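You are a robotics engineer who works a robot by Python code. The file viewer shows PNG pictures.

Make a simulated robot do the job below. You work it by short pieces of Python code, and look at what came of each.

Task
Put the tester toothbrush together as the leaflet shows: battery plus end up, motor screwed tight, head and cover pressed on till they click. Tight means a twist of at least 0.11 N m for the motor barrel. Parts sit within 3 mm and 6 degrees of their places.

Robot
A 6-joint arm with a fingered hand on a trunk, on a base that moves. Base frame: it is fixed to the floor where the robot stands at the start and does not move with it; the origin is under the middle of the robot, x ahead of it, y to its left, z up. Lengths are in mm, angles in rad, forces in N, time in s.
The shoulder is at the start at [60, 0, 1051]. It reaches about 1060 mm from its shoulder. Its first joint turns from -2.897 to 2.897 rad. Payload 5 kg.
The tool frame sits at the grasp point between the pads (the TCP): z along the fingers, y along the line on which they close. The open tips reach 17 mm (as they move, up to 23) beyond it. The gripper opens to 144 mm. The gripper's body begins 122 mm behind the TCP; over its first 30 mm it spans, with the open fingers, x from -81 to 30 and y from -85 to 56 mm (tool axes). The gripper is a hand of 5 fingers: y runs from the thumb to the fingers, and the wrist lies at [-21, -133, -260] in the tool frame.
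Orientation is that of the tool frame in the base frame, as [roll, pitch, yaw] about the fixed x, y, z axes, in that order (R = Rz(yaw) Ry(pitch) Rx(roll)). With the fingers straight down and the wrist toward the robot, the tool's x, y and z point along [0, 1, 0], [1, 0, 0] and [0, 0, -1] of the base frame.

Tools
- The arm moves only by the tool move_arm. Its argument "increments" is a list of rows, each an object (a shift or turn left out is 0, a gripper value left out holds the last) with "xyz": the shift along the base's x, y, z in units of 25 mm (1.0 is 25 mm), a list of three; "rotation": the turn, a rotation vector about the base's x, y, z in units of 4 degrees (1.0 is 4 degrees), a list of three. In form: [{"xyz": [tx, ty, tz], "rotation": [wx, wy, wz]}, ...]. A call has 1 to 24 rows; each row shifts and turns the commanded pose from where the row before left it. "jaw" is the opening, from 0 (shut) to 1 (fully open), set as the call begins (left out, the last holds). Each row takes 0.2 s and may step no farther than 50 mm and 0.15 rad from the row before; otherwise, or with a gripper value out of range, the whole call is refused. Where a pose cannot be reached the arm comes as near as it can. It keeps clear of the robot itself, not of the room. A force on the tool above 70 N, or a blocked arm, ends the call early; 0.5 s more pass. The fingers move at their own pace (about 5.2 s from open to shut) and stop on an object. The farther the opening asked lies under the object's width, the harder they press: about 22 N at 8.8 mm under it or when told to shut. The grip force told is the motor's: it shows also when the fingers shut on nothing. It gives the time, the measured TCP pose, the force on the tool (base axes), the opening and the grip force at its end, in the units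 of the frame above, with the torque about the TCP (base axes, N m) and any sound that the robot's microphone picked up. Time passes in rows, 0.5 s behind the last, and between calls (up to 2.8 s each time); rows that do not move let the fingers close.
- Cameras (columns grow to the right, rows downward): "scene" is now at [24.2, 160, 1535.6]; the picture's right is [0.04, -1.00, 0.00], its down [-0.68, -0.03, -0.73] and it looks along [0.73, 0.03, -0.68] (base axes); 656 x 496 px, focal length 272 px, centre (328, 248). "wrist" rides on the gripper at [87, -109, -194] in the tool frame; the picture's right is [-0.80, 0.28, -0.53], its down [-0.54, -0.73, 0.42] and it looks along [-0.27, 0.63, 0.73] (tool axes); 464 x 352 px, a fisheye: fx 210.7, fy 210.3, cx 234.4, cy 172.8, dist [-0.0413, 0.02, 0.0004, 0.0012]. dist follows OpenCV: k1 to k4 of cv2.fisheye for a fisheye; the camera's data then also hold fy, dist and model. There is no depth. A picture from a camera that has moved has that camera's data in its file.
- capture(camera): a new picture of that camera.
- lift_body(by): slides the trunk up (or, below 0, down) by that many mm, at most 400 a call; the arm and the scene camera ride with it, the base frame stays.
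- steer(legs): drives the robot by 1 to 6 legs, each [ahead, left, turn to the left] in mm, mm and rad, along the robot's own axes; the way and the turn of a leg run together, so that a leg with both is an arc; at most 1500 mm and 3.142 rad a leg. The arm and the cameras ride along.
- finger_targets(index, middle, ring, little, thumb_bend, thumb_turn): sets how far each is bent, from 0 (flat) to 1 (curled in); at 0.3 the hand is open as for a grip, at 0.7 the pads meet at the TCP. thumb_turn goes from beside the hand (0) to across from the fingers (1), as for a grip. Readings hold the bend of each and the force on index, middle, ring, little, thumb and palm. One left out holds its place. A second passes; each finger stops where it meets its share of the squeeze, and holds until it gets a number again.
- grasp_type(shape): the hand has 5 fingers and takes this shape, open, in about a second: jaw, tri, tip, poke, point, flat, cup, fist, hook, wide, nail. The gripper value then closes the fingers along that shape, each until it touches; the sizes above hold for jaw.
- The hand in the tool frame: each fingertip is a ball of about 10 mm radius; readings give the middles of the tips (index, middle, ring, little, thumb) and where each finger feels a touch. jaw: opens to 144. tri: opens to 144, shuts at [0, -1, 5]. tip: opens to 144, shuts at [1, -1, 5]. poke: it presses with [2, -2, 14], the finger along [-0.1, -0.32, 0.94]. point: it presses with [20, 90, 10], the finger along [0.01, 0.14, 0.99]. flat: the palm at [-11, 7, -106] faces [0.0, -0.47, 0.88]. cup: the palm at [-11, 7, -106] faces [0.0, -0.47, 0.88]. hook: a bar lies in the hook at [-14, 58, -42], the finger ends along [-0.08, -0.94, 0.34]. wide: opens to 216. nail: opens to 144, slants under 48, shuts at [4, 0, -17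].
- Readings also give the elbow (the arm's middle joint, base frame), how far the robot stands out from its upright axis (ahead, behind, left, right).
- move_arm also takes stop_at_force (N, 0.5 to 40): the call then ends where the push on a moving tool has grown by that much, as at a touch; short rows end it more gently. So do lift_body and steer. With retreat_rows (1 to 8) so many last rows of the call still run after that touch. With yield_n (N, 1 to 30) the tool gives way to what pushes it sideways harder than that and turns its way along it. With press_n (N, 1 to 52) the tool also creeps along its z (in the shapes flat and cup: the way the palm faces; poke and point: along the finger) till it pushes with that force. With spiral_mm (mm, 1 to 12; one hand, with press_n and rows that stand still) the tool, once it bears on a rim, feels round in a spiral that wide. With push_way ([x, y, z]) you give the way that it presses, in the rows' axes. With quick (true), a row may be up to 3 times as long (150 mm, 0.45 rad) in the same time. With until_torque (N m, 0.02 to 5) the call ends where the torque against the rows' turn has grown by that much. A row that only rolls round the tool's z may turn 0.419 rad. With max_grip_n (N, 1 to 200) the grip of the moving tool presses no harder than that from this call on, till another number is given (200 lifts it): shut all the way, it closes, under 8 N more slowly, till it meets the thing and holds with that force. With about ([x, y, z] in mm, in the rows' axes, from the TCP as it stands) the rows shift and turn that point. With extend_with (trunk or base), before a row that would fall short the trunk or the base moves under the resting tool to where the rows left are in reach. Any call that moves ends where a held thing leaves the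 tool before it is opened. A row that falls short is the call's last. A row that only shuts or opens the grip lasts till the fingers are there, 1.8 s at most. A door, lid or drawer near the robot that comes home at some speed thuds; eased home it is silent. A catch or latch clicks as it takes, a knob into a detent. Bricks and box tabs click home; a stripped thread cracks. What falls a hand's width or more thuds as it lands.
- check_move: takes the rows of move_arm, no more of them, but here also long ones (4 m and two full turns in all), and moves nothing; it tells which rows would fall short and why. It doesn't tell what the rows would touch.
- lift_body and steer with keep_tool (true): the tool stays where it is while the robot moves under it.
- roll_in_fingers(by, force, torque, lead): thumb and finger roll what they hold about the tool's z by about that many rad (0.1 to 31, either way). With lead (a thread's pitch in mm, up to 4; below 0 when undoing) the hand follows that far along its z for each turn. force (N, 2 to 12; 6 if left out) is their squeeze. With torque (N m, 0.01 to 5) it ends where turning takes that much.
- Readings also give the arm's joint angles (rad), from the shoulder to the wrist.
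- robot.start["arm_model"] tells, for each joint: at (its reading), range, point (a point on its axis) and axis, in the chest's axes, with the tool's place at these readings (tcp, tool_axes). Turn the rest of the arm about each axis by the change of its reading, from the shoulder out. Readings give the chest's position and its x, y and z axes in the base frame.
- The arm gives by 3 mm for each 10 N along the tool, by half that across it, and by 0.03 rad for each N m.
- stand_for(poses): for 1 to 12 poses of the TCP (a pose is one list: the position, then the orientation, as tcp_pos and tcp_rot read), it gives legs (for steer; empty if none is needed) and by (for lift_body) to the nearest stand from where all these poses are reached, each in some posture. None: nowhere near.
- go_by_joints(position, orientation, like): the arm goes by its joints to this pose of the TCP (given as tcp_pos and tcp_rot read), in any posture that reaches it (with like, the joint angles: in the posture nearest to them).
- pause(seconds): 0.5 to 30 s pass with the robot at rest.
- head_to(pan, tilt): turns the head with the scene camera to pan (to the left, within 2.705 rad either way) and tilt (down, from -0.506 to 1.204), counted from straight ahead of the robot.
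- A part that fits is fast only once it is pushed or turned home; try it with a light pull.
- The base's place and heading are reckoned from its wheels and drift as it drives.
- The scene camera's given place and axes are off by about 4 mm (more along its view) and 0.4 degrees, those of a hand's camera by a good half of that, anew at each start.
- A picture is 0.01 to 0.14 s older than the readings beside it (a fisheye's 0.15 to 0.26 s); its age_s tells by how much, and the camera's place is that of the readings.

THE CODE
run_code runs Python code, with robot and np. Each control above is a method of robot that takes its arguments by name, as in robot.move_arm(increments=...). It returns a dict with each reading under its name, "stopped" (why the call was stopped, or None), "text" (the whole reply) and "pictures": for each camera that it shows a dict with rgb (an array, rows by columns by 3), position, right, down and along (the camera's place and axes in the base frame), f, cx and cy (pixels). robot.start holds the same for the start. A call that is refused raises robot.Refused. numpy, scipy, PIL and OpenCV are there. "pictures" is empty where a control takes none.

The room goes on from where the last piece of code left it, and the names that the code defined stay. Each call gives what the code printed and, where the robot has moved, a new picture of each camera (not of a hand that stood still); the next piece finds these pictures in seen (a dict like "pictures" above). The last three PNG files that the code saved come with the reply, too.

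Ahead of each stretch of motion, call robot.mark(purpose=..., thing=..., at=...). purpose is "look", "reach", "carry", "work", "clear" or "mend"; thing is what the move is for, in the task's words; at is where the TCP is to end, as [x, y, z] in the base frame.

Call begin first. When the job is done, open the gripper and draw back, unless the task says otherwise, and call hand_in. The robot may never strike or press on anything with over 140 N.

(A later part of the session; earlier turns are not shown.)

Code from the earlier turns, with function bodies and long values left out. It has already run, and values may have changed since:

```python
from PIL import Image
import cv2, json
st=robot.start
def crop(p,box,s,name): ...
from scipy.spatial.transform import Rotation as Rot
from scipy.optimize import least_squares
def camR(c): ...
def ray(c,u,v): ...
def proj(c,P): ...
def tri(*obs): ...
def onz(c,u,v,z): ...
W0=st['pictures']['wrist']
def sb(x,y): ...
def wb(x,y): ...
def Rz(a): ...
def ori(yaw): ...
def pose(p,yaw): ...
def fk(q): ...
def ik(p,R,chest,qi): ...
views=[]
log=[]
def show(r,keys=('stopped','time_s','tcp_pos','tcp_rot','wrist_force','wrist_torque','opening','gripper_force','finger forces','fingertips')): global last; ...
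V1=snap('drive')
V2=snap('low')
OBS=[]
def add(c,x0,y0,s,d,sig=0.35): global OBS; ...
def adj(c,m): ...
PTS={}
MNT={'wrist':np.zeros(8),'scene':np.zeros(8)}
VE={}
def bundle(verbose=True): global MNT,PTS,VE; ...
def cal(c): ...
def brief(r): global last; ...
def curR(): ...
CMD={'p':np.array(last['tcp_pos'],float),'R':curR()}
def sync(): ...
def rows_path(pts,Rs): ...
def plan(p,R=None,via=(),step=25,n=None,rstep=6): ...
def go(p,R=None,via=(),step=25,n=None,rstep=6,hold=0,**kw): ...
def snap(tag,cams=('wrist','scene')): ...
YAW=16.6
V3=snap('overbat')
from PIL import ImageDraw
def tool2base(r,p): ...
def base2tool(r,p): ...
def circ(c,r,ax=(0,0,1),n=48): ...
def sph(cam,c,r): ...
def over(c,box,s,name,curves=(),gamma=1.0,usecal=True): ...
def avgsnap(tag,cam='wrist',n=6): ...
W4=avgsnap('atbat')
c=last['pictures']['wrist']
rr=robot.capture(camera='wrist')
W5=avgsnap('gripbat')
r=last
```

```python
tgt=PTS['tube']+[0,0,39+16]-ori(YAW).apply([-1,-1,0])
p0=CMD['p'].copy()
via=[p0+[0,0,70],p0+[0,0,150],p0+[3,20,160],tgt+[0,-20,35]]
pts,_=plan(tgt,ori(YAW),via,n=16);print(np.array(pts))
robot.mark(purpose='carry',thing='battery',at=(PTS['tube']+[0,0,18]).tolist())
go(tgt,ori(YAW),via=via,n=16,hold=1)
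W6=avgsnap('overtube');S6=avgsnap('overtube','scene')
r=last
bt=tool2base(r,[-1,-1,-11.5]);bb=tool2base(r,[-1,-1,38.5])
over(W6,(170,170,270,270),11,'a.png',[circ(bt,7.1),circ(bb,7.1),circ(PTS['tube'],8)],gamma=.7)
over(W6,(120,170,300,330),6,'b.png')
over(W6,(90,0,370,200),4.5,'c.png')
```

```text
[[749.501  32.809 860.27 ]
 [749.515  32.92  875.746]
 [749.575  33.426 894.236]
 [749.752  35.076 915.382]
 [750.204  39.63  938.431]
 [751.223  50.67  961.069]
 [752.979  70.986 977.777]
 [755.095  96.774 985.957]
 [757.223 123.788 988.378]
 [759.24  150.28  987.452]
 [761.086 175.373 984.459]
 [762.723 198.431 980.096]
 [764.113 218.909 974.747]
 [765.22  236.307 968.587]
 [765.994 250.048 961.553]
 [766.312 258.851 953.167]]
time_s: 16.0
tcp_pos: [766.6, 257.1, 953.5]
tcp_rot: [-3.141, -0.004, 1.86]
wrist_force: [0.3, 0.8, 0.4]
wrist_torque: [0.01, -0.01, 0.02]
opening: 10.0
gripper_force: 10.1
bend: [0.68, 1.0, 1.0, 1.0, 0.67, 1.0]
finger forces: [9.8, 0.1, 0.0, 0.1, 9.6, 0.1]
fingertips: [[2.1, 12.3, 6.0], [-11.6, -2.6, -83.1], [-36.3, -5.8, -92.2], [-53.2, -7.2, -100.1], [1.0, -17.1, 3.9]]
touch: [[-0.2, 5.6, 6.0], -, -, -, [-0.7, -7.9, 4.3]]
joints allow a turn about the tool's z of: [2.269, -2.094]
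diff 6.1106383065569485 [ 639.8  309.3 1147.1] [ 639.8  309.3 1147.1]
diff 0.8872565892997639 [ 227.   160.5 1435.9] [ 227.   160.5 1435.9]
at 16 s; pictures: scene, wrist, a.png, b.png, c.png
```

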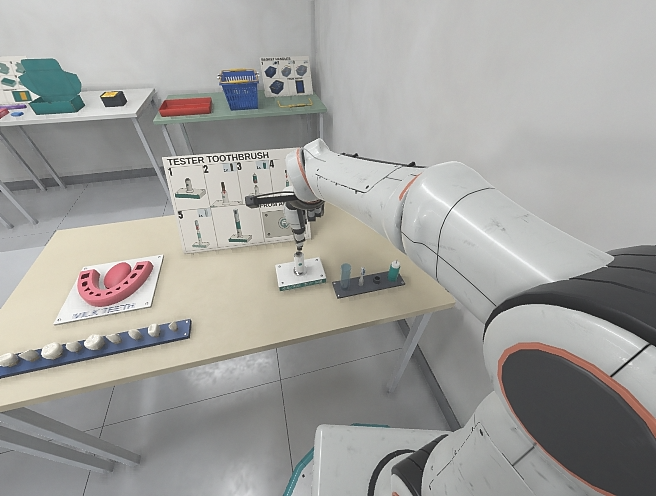

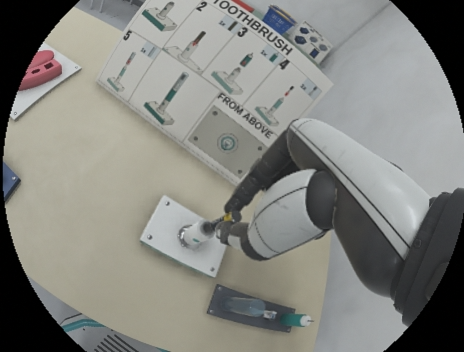

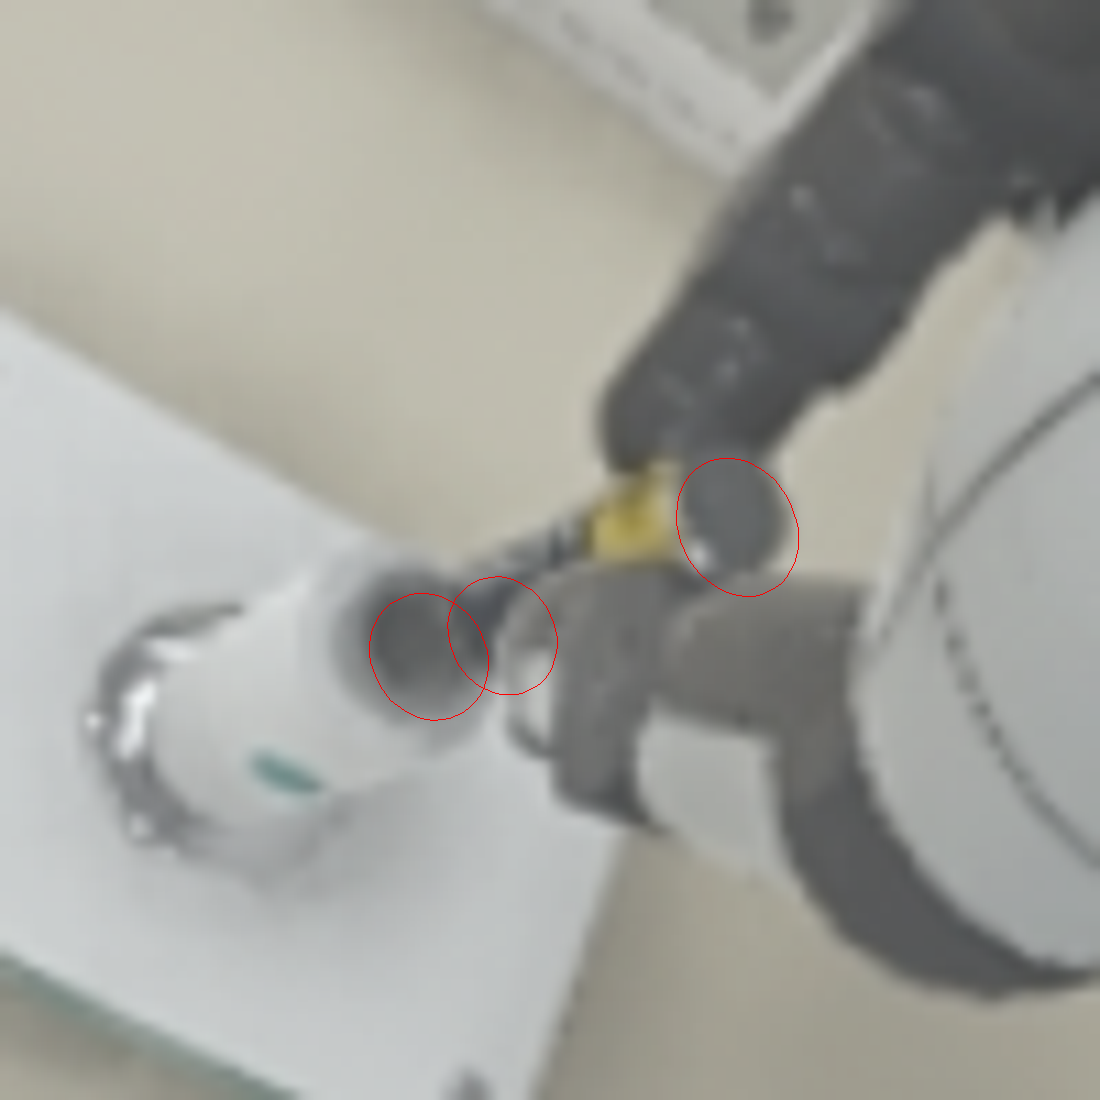

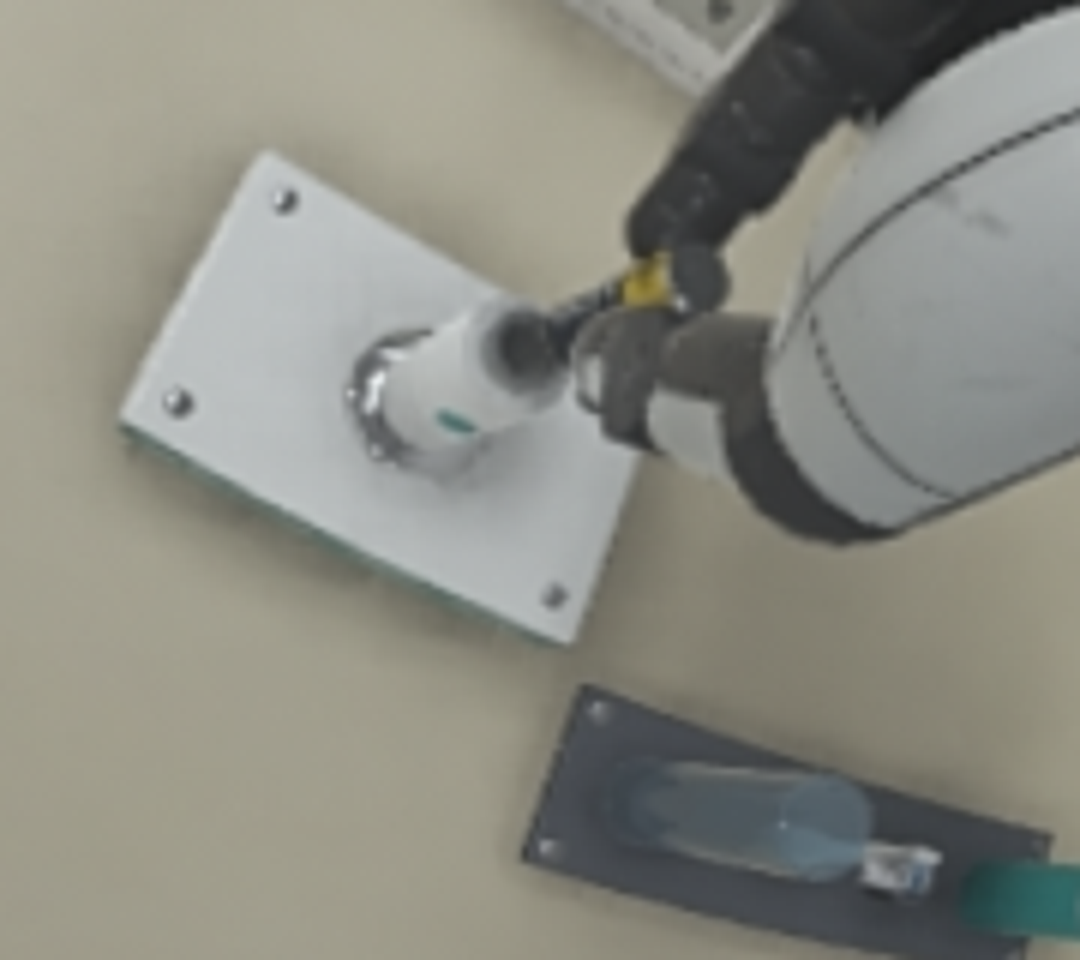

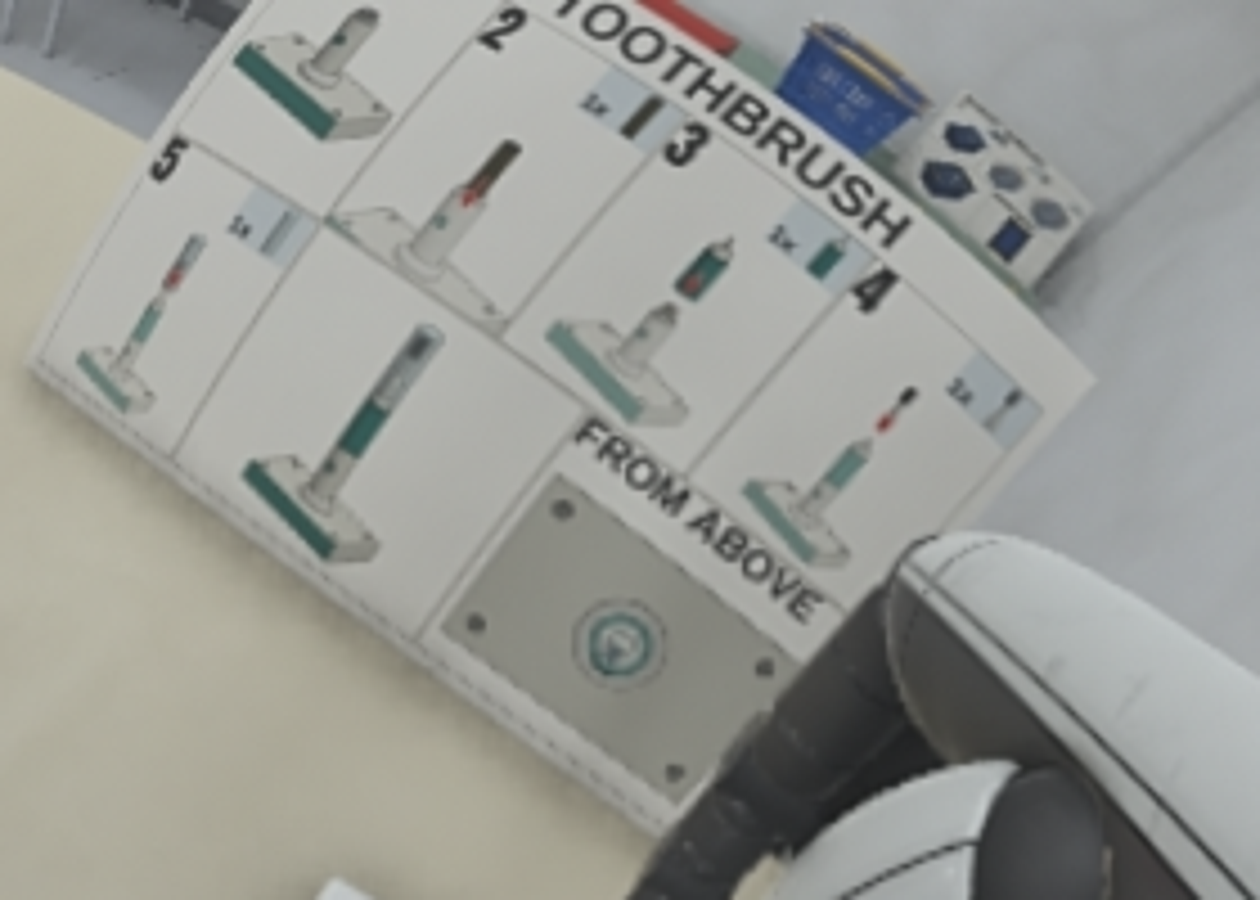

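```python
W6=avgsnap('overtube');S6=avgsnap('overtube','scene')
over(W6,(120,170,330,340),6,'b.png')
over(W6,(180,195,250,265),15,'a.png',gamma=.7)
over(S6,(270,225,335,295),14,'c.png',gamma=.8)
print(base2tool(last,W6['position']))
```

```text
diff 11.45930071185998 [ 639.8  309.3 1147.1] [ 639.8  309.3 1147.1]
diff 0.8885791617492788 [ 227.   160.5 1435.9] [ 227.   160.5 1435.9]
[  86.968 -106.762 -193.19 ]
at 16 s; pictures: b.png, a.png, c.png
```

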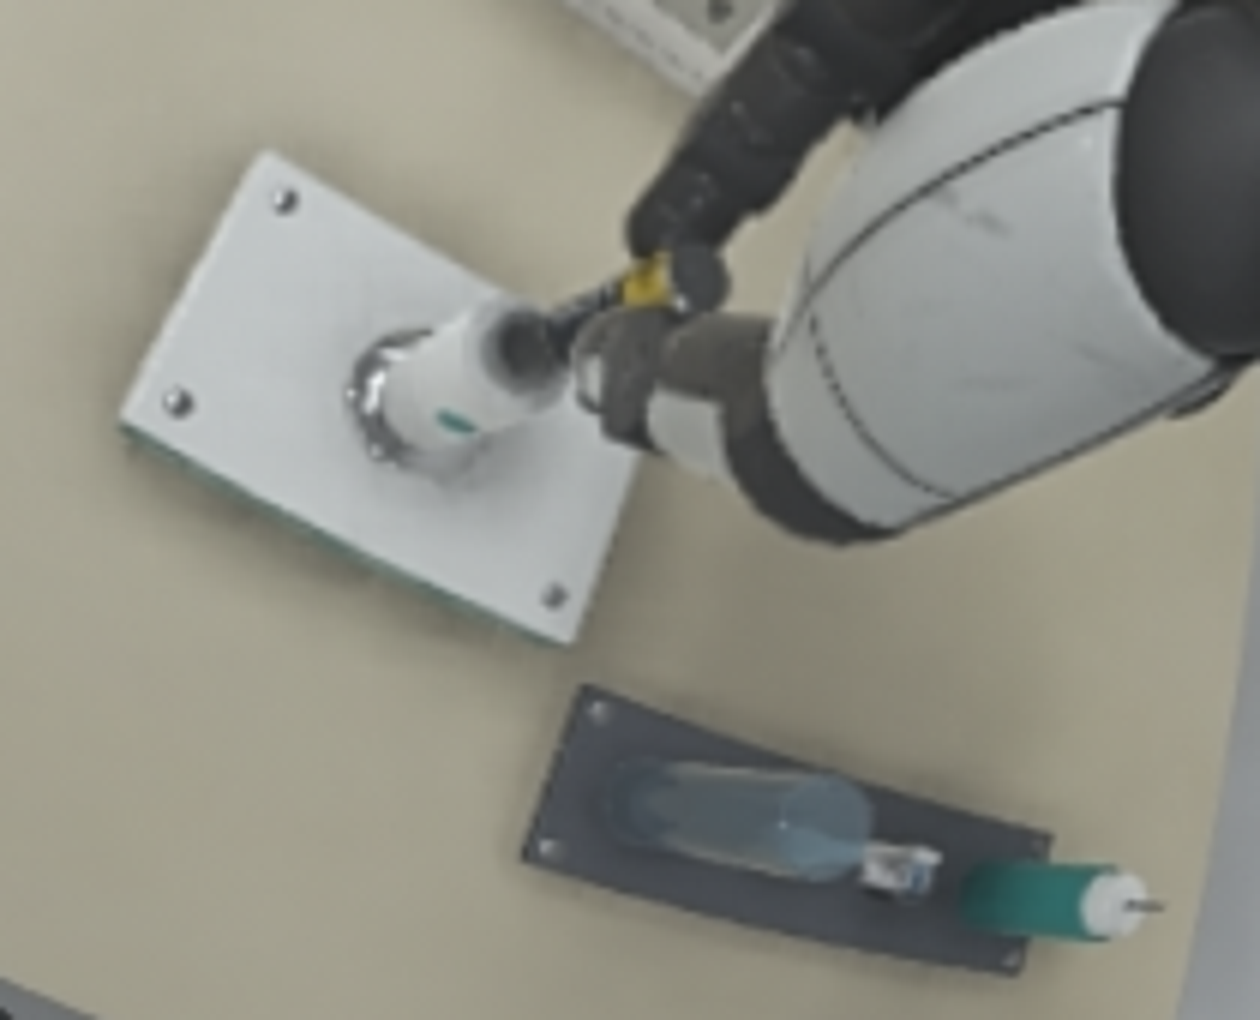

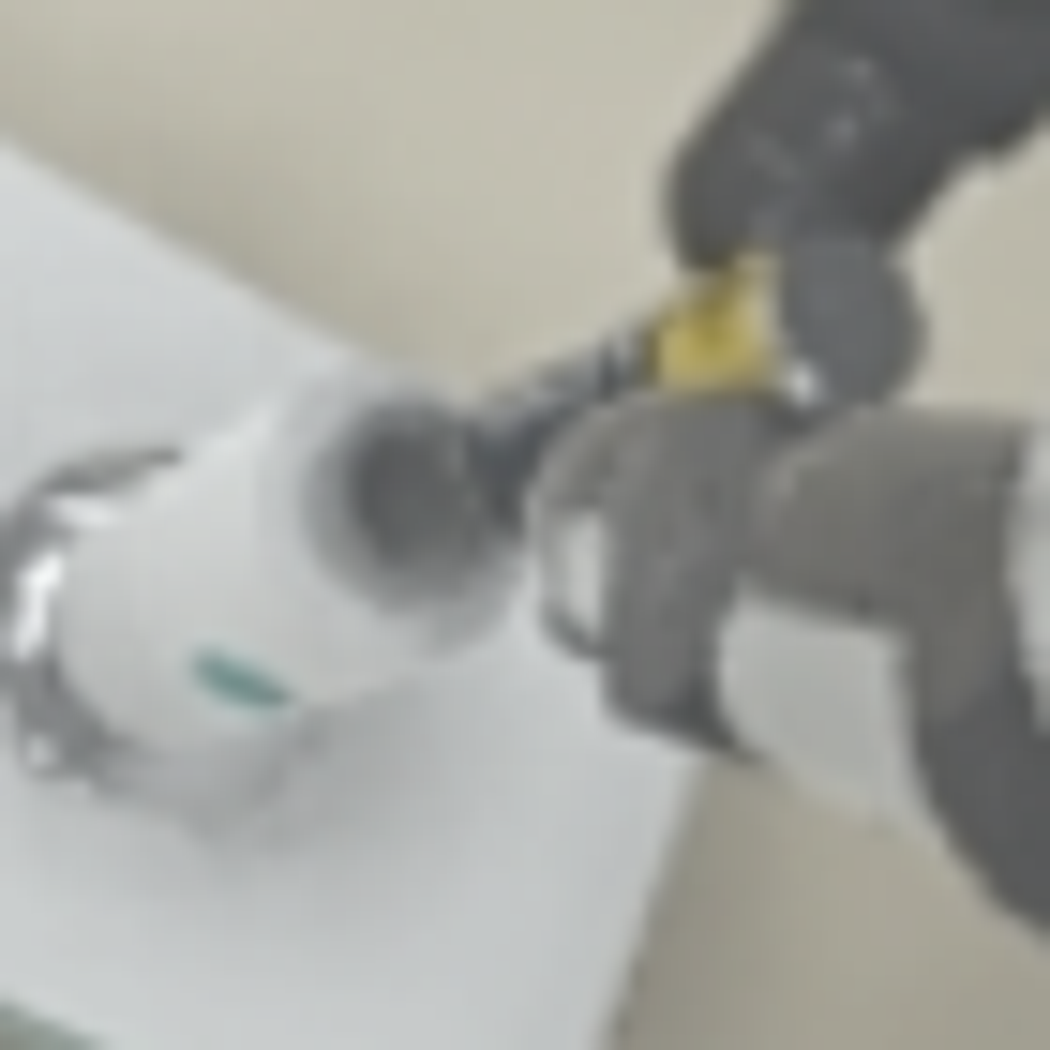

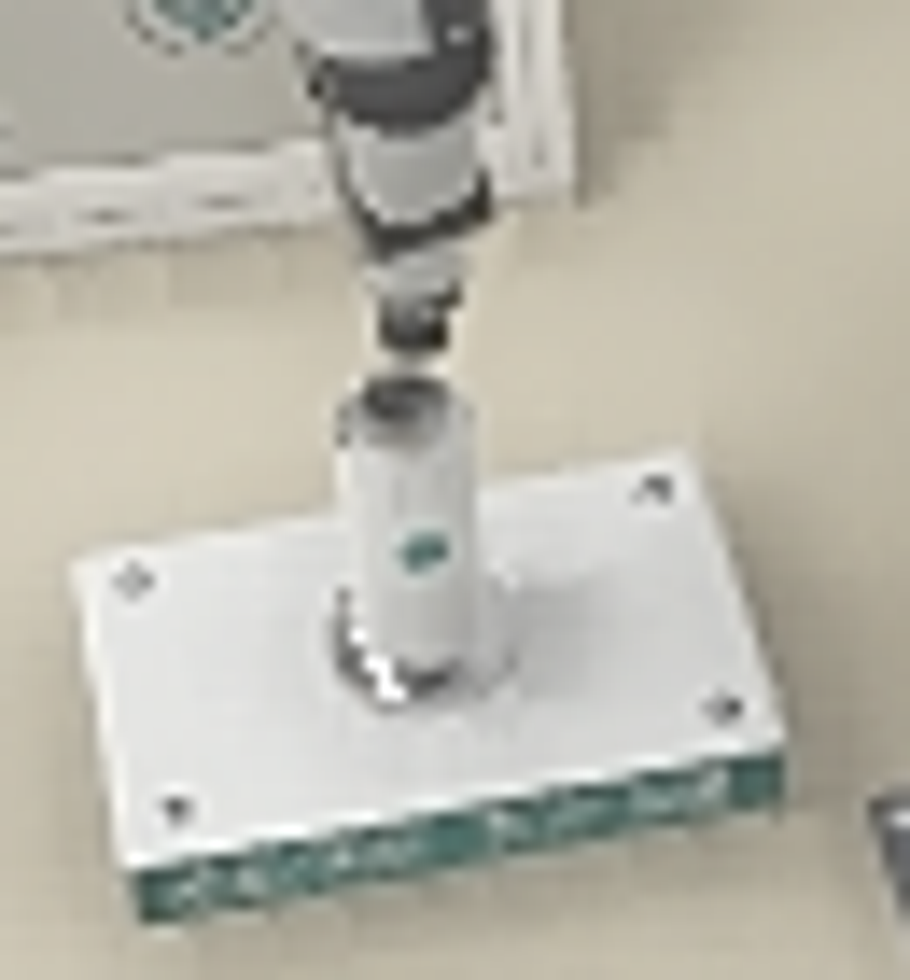

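```python
add(W6,120,170,6,{'sBL':(285,200),'sFL':(178,402),'sFR':(554,596),'cov':(825,828),'rFL':(548,849),'rBL':(598,712),'rFR':(1010,959),'cBL':(264,146),'cFL':(117,417),'cFR':(572,646),'tip':(1160,906)})
add(W6,180,195,15,{'tube':(428,487)},sig=.6)
bundle()
ws=[W0,V1['wrist'],V2['wrist'],W4,W5,W6]
CT=np.mean([base2tool(c['r'],c['position']) for c in ws],0)
CR=Rot.from_matrix([Rot.from_euler('xyz',c['r']['tcp_rot']).as_matrix().T@camR(c) for c in ws]).mean().as_matrix()
print(CT,CR.T)
def toolcam(c):
    d=dict(c);d['position']=CT;d['right'],d['down'],d['along']=CR.T;return adj(d,MNT['wrist'])
def toolpose(c):
    a=cal(c);b=toolcam(c);R=camR(a)@camR(b).T;return {'tcp_pos':a['position']-R@b['position'],'tcp_rot':Rot.from_matrix(R).as_euler('xyz')}
tp=toolpose(W6);print(tp,'tube in tool',base2tool(tp,PTS['tube']))
print('bat in tool at grip',base2tool(toolpose(W5),PTS['bat']))
print('screw centre',np.mean([PTS[k] for k in ('sBL','sBR','sFL','sFR')],0))
b0=base2tool(toolpose(W5),PTS['bat'])
over(W6,(180,195,250,265),15,'a.png',[circ(tool2base(tp,b0+[0,0,z]),7.1) for z in (0,14,49)]+[circ(PTS['tube'],8)],gamma=.7)
```

```text
start scene rms 0.17 [0.02  0.115 0.003] [-0.473  0.109 -0.151]
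start wrist rms 0.20 [ 0.141 -0.14  -0.021] [ 0.389  0.239 -0.156]
low wrist rms 0.20 [-0.04  -0.343 -0.814] [ 0.448 -0.727  1.48 ]
drive wrist rms 0.20 [ 0.67   0.481 -0.151] [-0.599  0.638 -0.802]
low scene rms 0.14 [ 0.023 -0.094  0.031] [0.265 0.031 0.   ]
overbat wrist rms 0.17 [-0.016 -0.336  0.11 ] [ 0.241 -0.156 -0.012]
atbat wrist rms 0.23 [-0.952 -0.24   0.302] [-0.148 -0.635  0.126]
overtube wrist rms 0.25 [0.137 0.645 0.484] [-0.304  0.281 -0.195]
{'wrist': (array([ 0.909, -0.407,  0.648]), array([ 0.335, -3.282,  1.989]), array([0.188, 0.15 ])), 'scene': (array([1.591, 0.73 , 3.474]), array([-8.861,  5.529, -6.075]), array([-0.138, -0.204]))} [-1.95   2.088 -0.003]
bat [750.707  32.906 856.958] [1.963 1.598 2.614]
cBL [789.342 339.542 820.772] [1.905 1.79  2.188]
cBR [828.915 207.922 820.777] [1.926 1.694 2.191]
cFL [705.253 313.49  820.708] [1.752 1.714 2.184]
cFR [744.37  181.001 820.794] [1.741 1.607 2.186]
cov [723.445 127.144 894.696] [1.717 1.531 2.129]
rBL [737.848 157.251 807.43 ] [1.801 1.61  2.258]
rFL [694.178 144.036 807.381] [1.728 1.572 2.256]
rFR [749.912 -42.943 807.413] [1.871 1.715 2.264]
sBL [781.322 324.362 823.875] [1.869 1.749 2.174]
sBR [813.983 214.049 823.889] [1.884 1.678 2.177]
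sFL [718.66  305.333 823.841] [1.757 1.687 2.171]
sFR [751.412 195.002 823.889] [1.747 1.61  2.172]
tip [765.496 -15.198 885.671] [1.941 1.68  2.45 ]
tube [767.208 260.092 896.381] [1.78  1.662 2.135]
[  86.123 -108.488 -193.411] [[-0.796  0.284 -0.534]
 [-0.543 -0.725  0.424]
 [-0.267  0.627  0.732]]
{'tcp_pos': array([767.908, 257.255, 952.77 ]), 'tcp_rot': array([-3.14 , -0.002,  1.858])} tube in tool [ 2.779  0.21  56.395]
bat in tool at grip [  0.607   0.162 -10.379]
screw centre [766.344 259.687 823.874]
at 16 s; pictures: a.png
```

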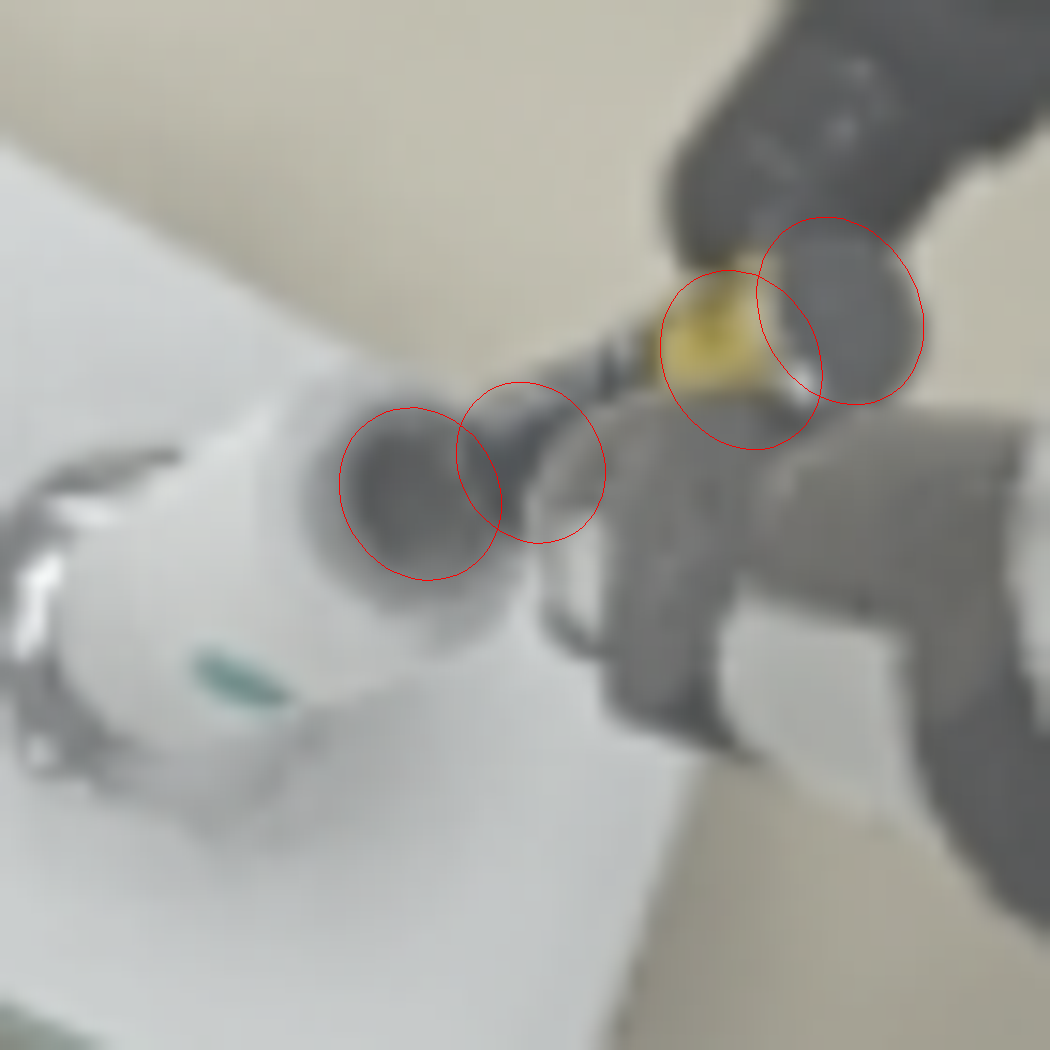

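```python
go(CMD['p']+[-0.6,2.2,-14],n=2,hold=1)
W7=avgsnap('mouth');S7=avgsnap('mouth','scene')
def gray(c): return cv2.cvtColor(c['rgb'],cv2.COLOR_RGB2GRAY).astype(np.float32)
from scipy.ndimage import map_coordinates, gaussian_filter
def track(cn,cr,names,rad=5.5):
    # horizontal patch round each known point, matched from a reference view into the new one
    gn,gr=gray(cn),gray(cr);out={}
    g=np.mgrid[-rad:rad+.1:.5,-rad:rad+.1:.5].reshape(2,-1).T;g=g[np.hypot(*g.T)<=rad];g=np.c_[g,np.zeros(len(g))]
    for k in names:
        o=[o for o in OBS if o[0] is cr and o[1]==k]
        if not o: continue
        ur=proj(cal(cr),PTS[k]+g)+o[0][2]-proj(cal(cr),PTS[k]);a=map_coordinates(gr,ur[:,::-1].T,order=3);a=(a-a.mean())/a.std()
        un=proj(cal(cn),PTS[k]+g)
        from scipy.ndimage import spline_filter
        sp=spline_filter(gn)
        def sc(d):
            b=map_coordinates(sp,(un+d)[:,::-1].T,order=3,prefilter=False);return -np.mean(a*(b-b.mean())/b.std())
        d0=min(([x,y] for x in np.arange(-3,3.1,.5) for y in np.arange(-3,3.1,.5)),key=sc)
        from scipy.optimize import minimize
        s=minimize(sc,np.array(d0)+1e-2,method='Powell')
        print(k,s.x,round(-s.fun,2))
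        if -s.fun>.8: out[k]=proj(cal(cn),PTS[k])+s.x+.5
    add(cn,0,0,1,out);return out
STAT=['sBL','sBR','sFL','sFR','cBL','cBR','cFL','cFR','rFL','rBL','rFR']
def locate(c):
    ob=[o for o in OBS if o[0] is c];sv=np.array([.7,.7,.7,.0015,.0015,.0015]);m=adj(c,MNT[c['cam']])
    s=least_squares(lambda x:np.r_[x,np.concatenate([(proj(adj(m,x*sv),PTS[o[1]])-o[2])/o[3] for o in ob])],np.zeros(6),loss='soft_l1');VE[id(c)]=s.x*sv;return toolpose(c)
track(W7,W6,STAT);tp=locate(W7);print(tp,'tube in tool',base2tool(tp,PTS['tube']))
over(W7,(180,195,250,265),15,'a.png',[circ(tool2base(tp,b0+[0,0,z]),7.1) for z in (0,49)]+[circ(PTS['tube'],8)],gamma=.7)
over(S7,(270,225,335,295),14,'c.png',gamma=.8)
```

```text
time_s: 17.1
tcp_pos: [768.6, 260.5, 938.8]
tcp_rot: [-3.14, -0.002, 1.86]
wrist_force: [0.0, 0.2, -1.3]
wrist_torque: [0.0, -0.03, 0.02]
opening: 10.6
gripper_force: 10.0
bend: [0.68, 1.0, 1.0, 1.0, 0.66, 1.0]
finger forces: [9.5, 0.0, 0.1, 0.0, 9.4, 0.1]
fingertips: [[2.1, 12.3, 6.0], [-11.6, -2.6, -83.1], [-36.3, -5.8, -92.2], [-53.2, -7.2, -100.1], [0.1, -16.9, 4.6]]
touch: [[0.0, 6.2, 4.9], -, -, -, [-1.1, -8.5, 4.2]]
joints allow a turn about the tool's z of: [2.269, -2.094]
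diff 19.66330125065308 [ 639.3  312.8 1131.1] [ 639.3  312.8 1131.1]
diff 0.8902623426435877 [ 227.1  160.6 1435.9] [ 227.1  160.6 1435.9]
sBL [-1.503 -1.014] 0.95
sFL [-1.787 -1.334] 0.98
sFR [-1.932 -1.092] 0.98
cBL [-1.503 -1.046] 0.99
cFL [-2.397 -1.095] 0.99
cFR [-1.502 -0.992] 0.99
rFL [-1.411 -0.69 ] 0.92
rBL [-1.458 -0.785] 0.95
rFR [-1.4   -0.861] 0.9
{'tcp_pos': array([767.766, 258.939, 937.98 ]), 'tcp_rot': array([-3.14 , -0.001,  1.858])} tube in tool [ 1.231 -0.133 41.6  ]
at 17 s; pictures: scene, wrist, a.png, c.png
```

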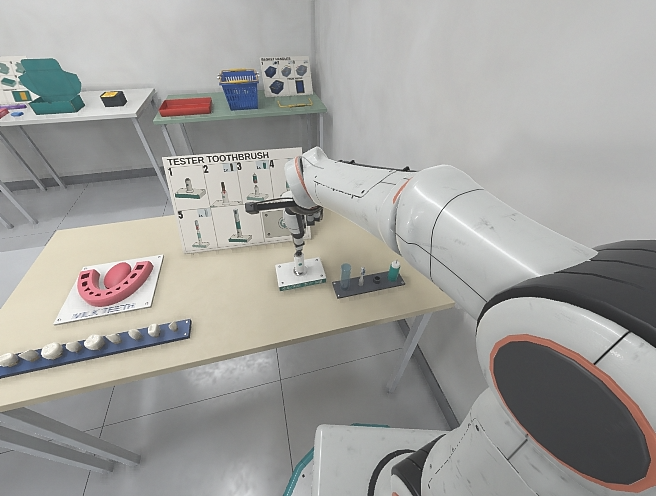

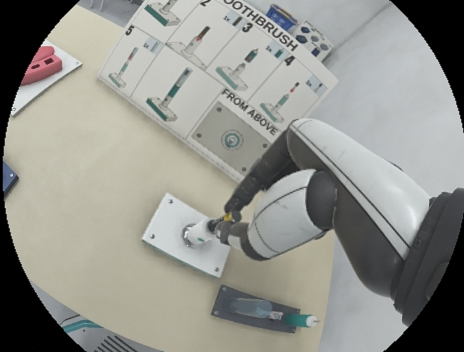

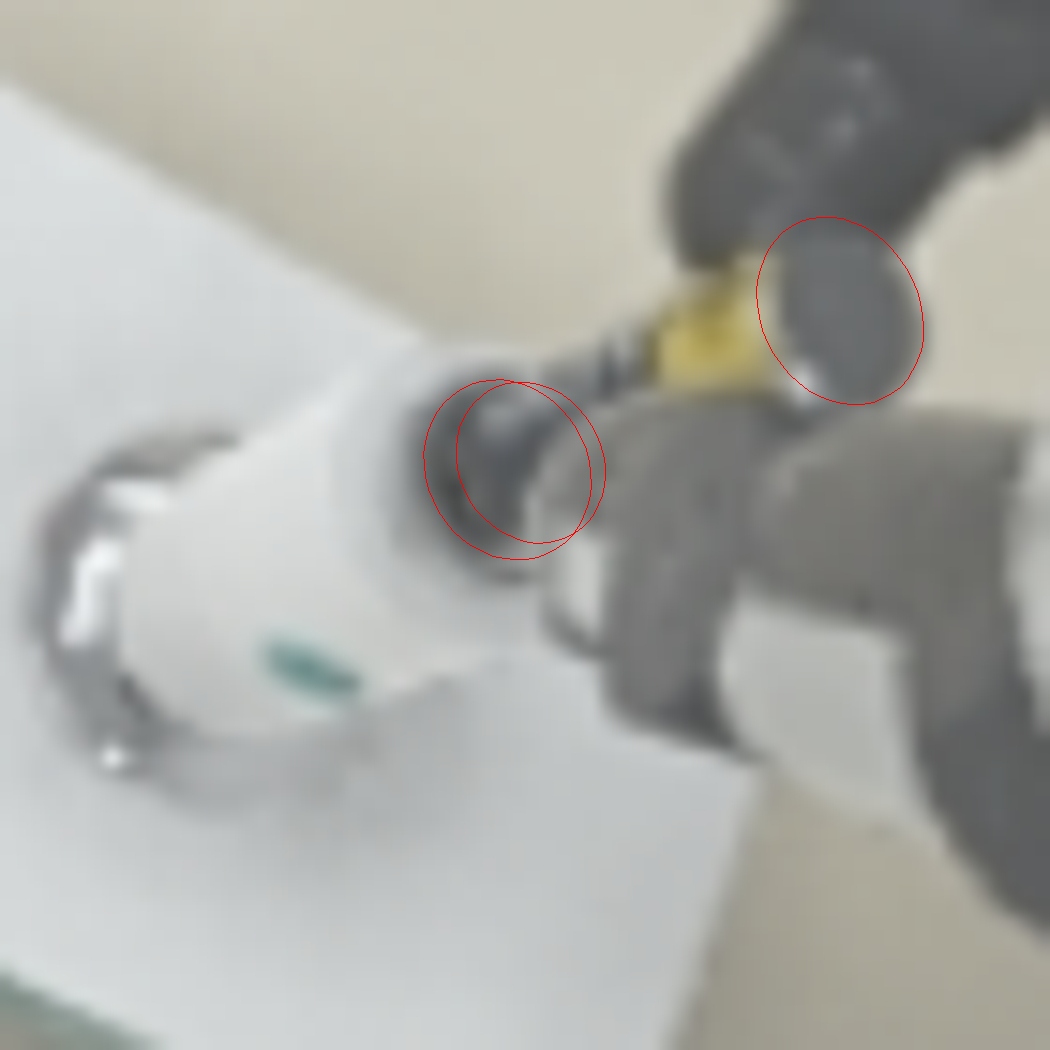

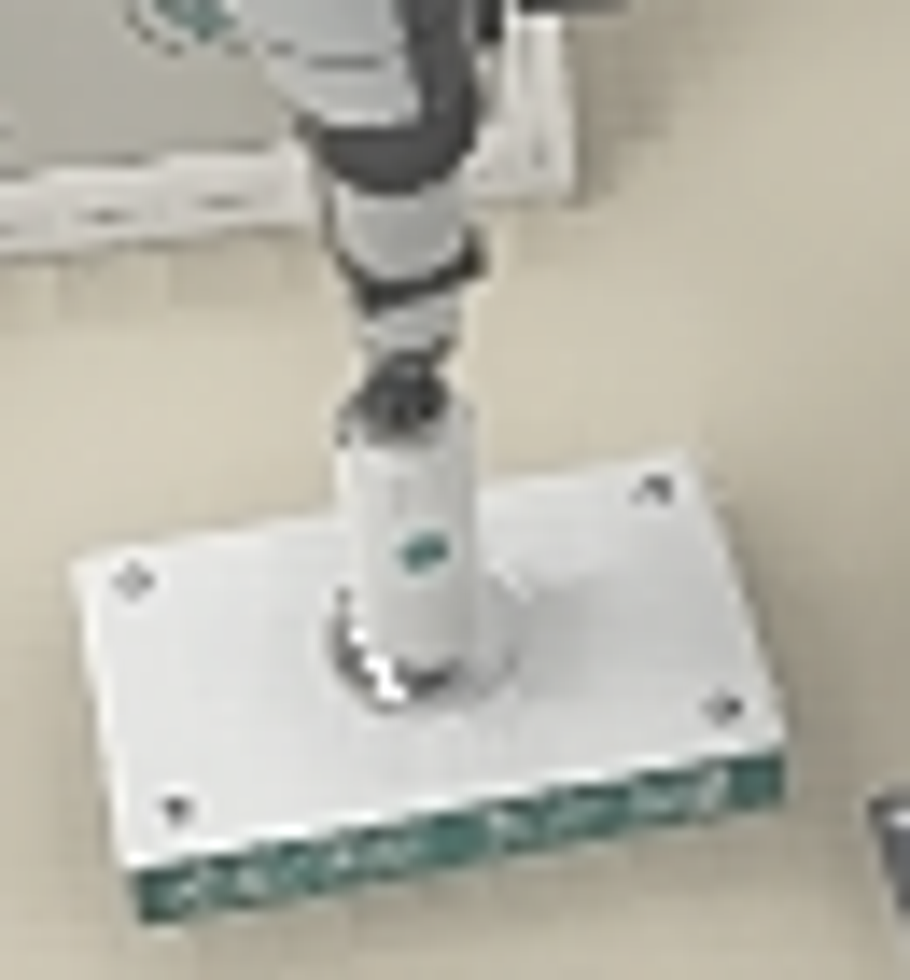

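```python
p=CMD['p'].copy()
go(p+[-0.4,0.4,-23],via=[p+[-0.4,0.4,-1]],n=5,hold=2,stop_at_force=4)
W8=avgsnap('in')
track(W8,W6,STAT);tp=locate(W8);print(tp,'tube in tool',base2tool(tp,PTS['tube']))
over(W8,(180,195,250,265),15,'a.png',[circ(tool2base(tp,b0+[0,0,z]),7.1) for z in (0,)]+[circ(PTS['tube'],8)],gamma=.7)
```

```text
time_s: 18.1
tcp_pos: [768.0, 259.9, 936.9]
tcp_rot: [-3.141, -0.004, 1.86]
wrist_force: [-0.7, 0.5, 0.2]
wrist_torque: [-0.03, -0.02, 0.02]
opening: 11.4
gripper_force: 10.0
bend: [0.68, 1.0, 1.0, 1.0, 0.66, 1.0]
finger forces: [9.7, 0.0, 0.1, 0.0, 9.7, 0.1]
fingertips: [[1.6, 13.3, 4.1], [-11.6, -2.6, -83.1], [-36.3, -5.8, -92.2], [-53.2, -7.2, -100.1], [0.1, -16.9, 4.6]]
touch: [[0.0, 5.6, 4.9], -, -, -, [-0.7, -9.2, 4.1]]
joints allow a turn about the tool's z of: [2.269, -2.094]
stopped in row 3: the force on the tool changed by as much as was asked; the commanded pose now lies on the row's line, as far along as the tool got
diff 0.9514310671368861 [ 640.5  311.1 1130.2] [ 640.5  311.1 1130.2]
sBL [-0.19  -0.359] 0.96
sFL [-0.439 -0.654] 0.98
sFR [-0.186 -0.448] 0.97
cBL [-0.064 -0.532] 0.99
cFL [-1.135 -0.457] 0.99
cFR [-0.019 -0.334] 0.99
rFL [ 0.188 -0.096] 0.95
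rBL [-0.183 -0.145] 0.93
rFR [-0.04  -0.433] 0.97
{'tcp_pos': array([768.315, 258.953, 935.927]), 'tcp_rot': array([-3.139, -0.002,  1.858])} tube in tool [ 1.331 -0.635 39.55 ]
at 18 s; pictures: scene, wrist, a.png
```

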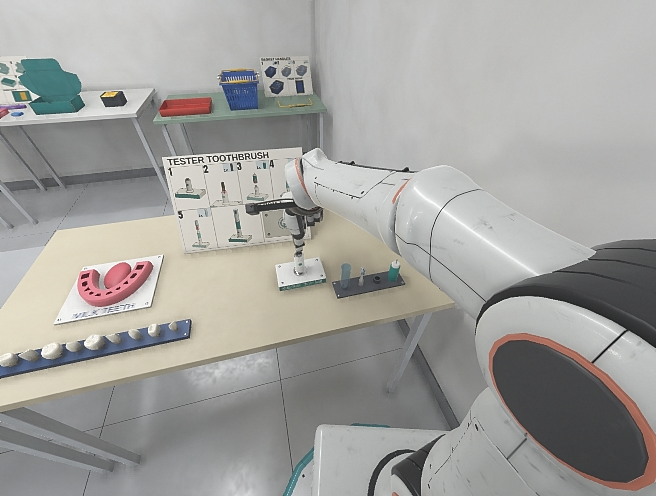

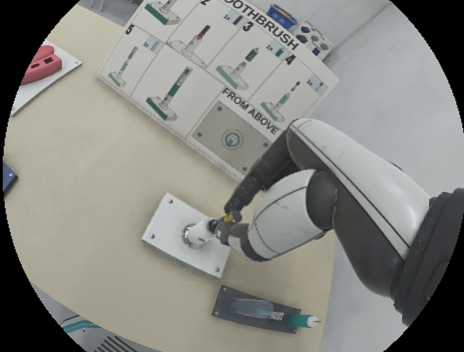

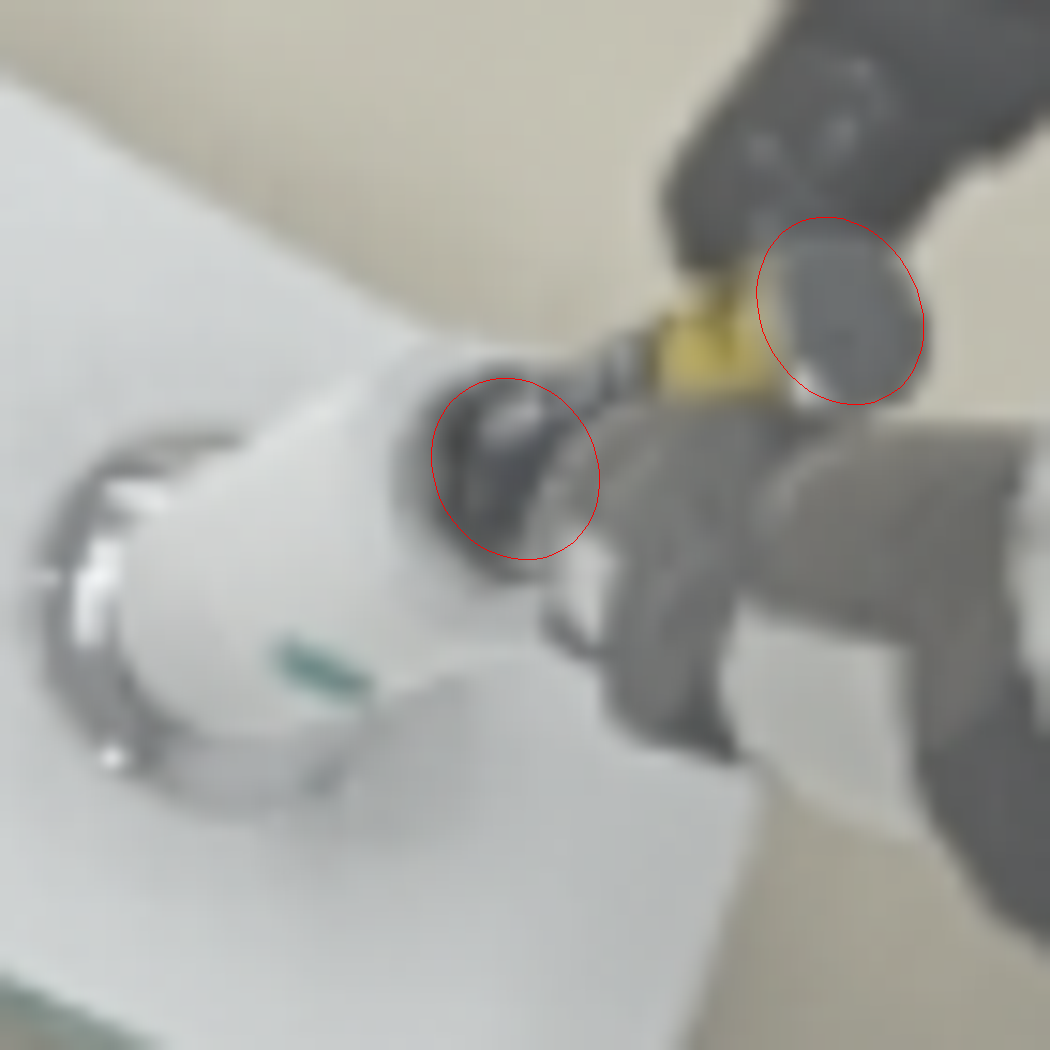

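```python
def rect(c,C,half=20,s=14,e1=None,e2=None,lo=None,hi=None,gamma=1,grid=5,circles=()):
    # view of the plane through C: picture right = e1, up = e2
    e1=ori(YAW).apply([-1,0,0]) if e1 is None else np.array(e1);e2=ori(YAW).apply([0,1,0]) if e2 is None else np.array(e2)
    hx,hy=(half,half) if np.isscalar(half) else half
    a=(np.arange(int(2*hx*s))+.5)/s-hx;b=(np.arange(int(2*hy*s))+.5)/s-hy
    X,Y=np.meshgrid(a,-b);uv=proj(cal(c),np.array(C)+X[...,None]*e1+Y[...,None]*e2).astype(np.float32)
    im=cv2.remap(c['rgb'].astype(np.float32),uv[...,0],uv[...,1],cv2.INTER_CUBIC)
    lo=np.percentile(im,.5) if lo is None else lo;hi=np.percentile(im,99.5) if hi is None else hi
    im=Image.fromarray((255*np.clip((im-lo)/(hi-lo),0,1)**gamma).astype(np.uint8));d=ImageDraw.Draw(im)
    for x in np.arange(-(hx//grid)*grid,hx,grid):
        for y in np.arange(-(hy//grid)*grid,hy,grid):
            u,v=(x+hx)*s,(y+hy)*s;k=4 if x==0 and y==0 else 1;d.ellipse([u-k,v-k,u+k,v+k],fill=(255,0,0))
    for (x,y,r) in circles: d.ellipse([(x+hx-r)*s,(-y+hy-r)*s,(x+hx+r)*s,(-y+hy+r)*s],outline=(255,160,0))
    return im
def tile(ims,name,cols=3):
    w=max(i.width for i in ims);h=max(i.height for i in ims);o=Image.new('RGB',(w*min(cols,len(ims)),h*((len(ims)+cols-1)//cols)))
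    for i,m in enumerate(ims):o.paste(m,(w*(i%cols),h*(i//cols)))
    o.save(name)
tile([rect(c,PTS['tube'],18,12,gamma=g,circles=[(0,0,8)]) for c,g in ((V2['wrist'],1),(V3['wrist'],1),(W4,1),(W6,.6),(W7,.6),(W8,.6))],'a.png')
```

```text
at 18 s; pictures: a.png
```

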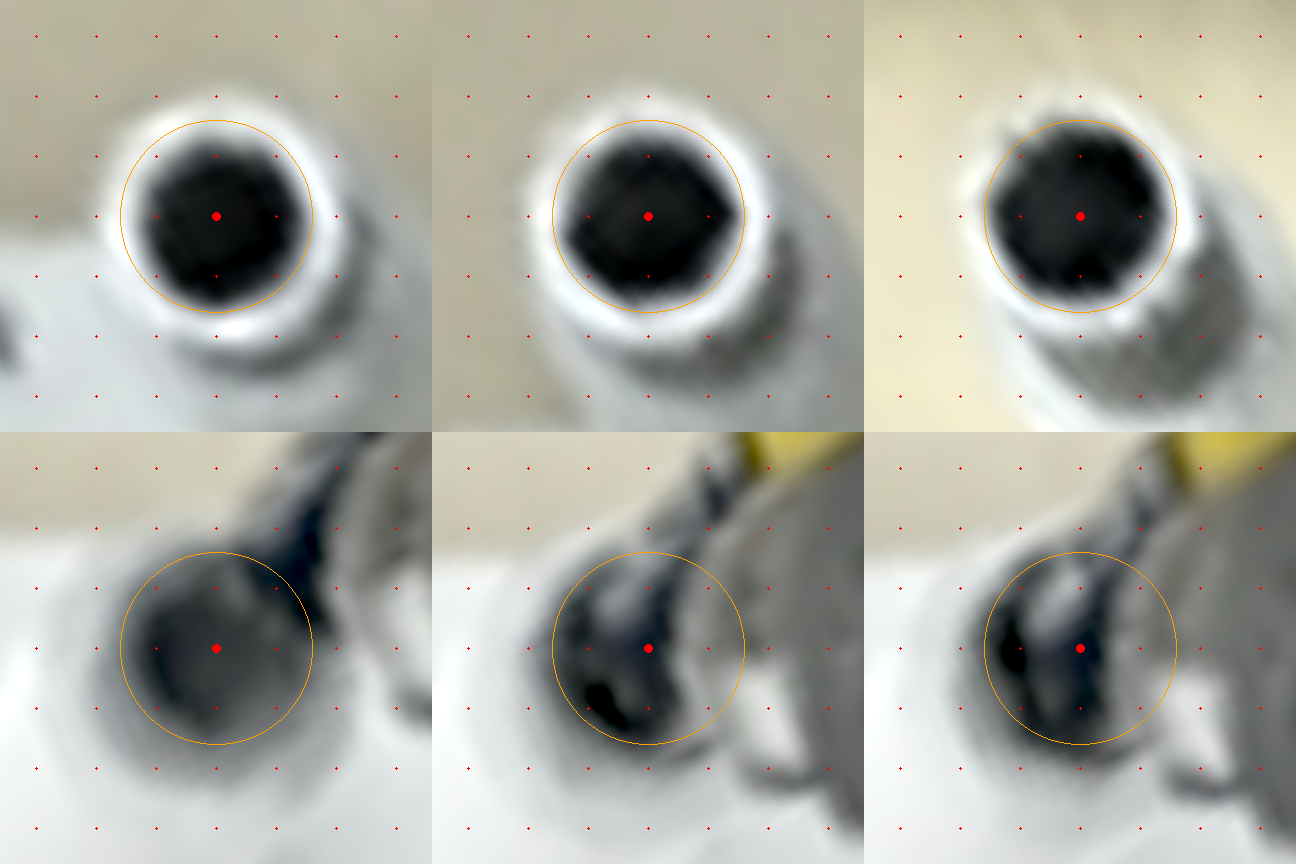

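```python
def step(d,n=1,hold=1,**kw):
    return go(CMD['p']+np.array(d,float),n=n,hold=hold,**kw)
step(ori(YAW).apply([1.5,-0.6,-0.5]),hold=0)
W9=avgsnap('in2')
track(W9,W6,STAT);tp=locate(W9);print(tp,'tube in tool',base2tool(tp,PTS['tube']))
tile([rect(c,PTS['tube'],18,12,gamma=g,circles=[(0,0,7.5)]) for c,g in ((W7,.6),(W8,.6),(W9,.6))],'a.png')
```

```text
time_s: 18.6
tcp_pos: [767.1, 262.9, 937.3]
tcp_rot: [3.141, -0.004, 1.859]
wrist_force: [0.0, 0.2, 0.5]
wrist_torque: [0.0, 0.04, 0.0]
opening: 11.4
gripper_force: 10.5
bend: [0.68, 1.0, 1.0, 1.0, 0.66, 1.0]
finger forces: [9.5, 0.0, 0.0, 0.1, 9.5, 0.0]
fingertips: [[1.6, 13.3, 4.1], [-11.6, -2.6, -83.1], [-36.3, -5.8, -92.2], [-53.2, -7.2, -100.1], [0.1, -16.9, 4.6]]
touch: [[-0.8, 6.4, 4.4], -, -, -, [-1.3, -9.1, 4.3]]
joints allow a turn about the tool's z of: [2.269, -2.094]
diff 2.8518400600835947 [ 637.9  313.4 1130.4] [ 637.9  313.4 1130.4]
sBL [-1.45  -0.632] 0.97
sFL [-1.853 -0.79 ] 0.98
sFR [-1.544 -0.649] 0.95
cBL [-1.395 -0.795] 0.99
cFL [-2.26  -0.574] 0.98
cFR [-1.115 -0.269] 0.99
rFL [-1.011 -0.027] 0.94
rBL [-1.222 -0.207] 0.96
rFR [-0.874 -0.066] 0.97
{'tcp_pos': array([766.736, 259.939, 936.375]), 'tcp_rot': array([-3.14 , -0.002,  1.858])} tube in tool [-0.069  0.575 39.993]
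at 19 s; pictures: scene, wrist, a.png
```

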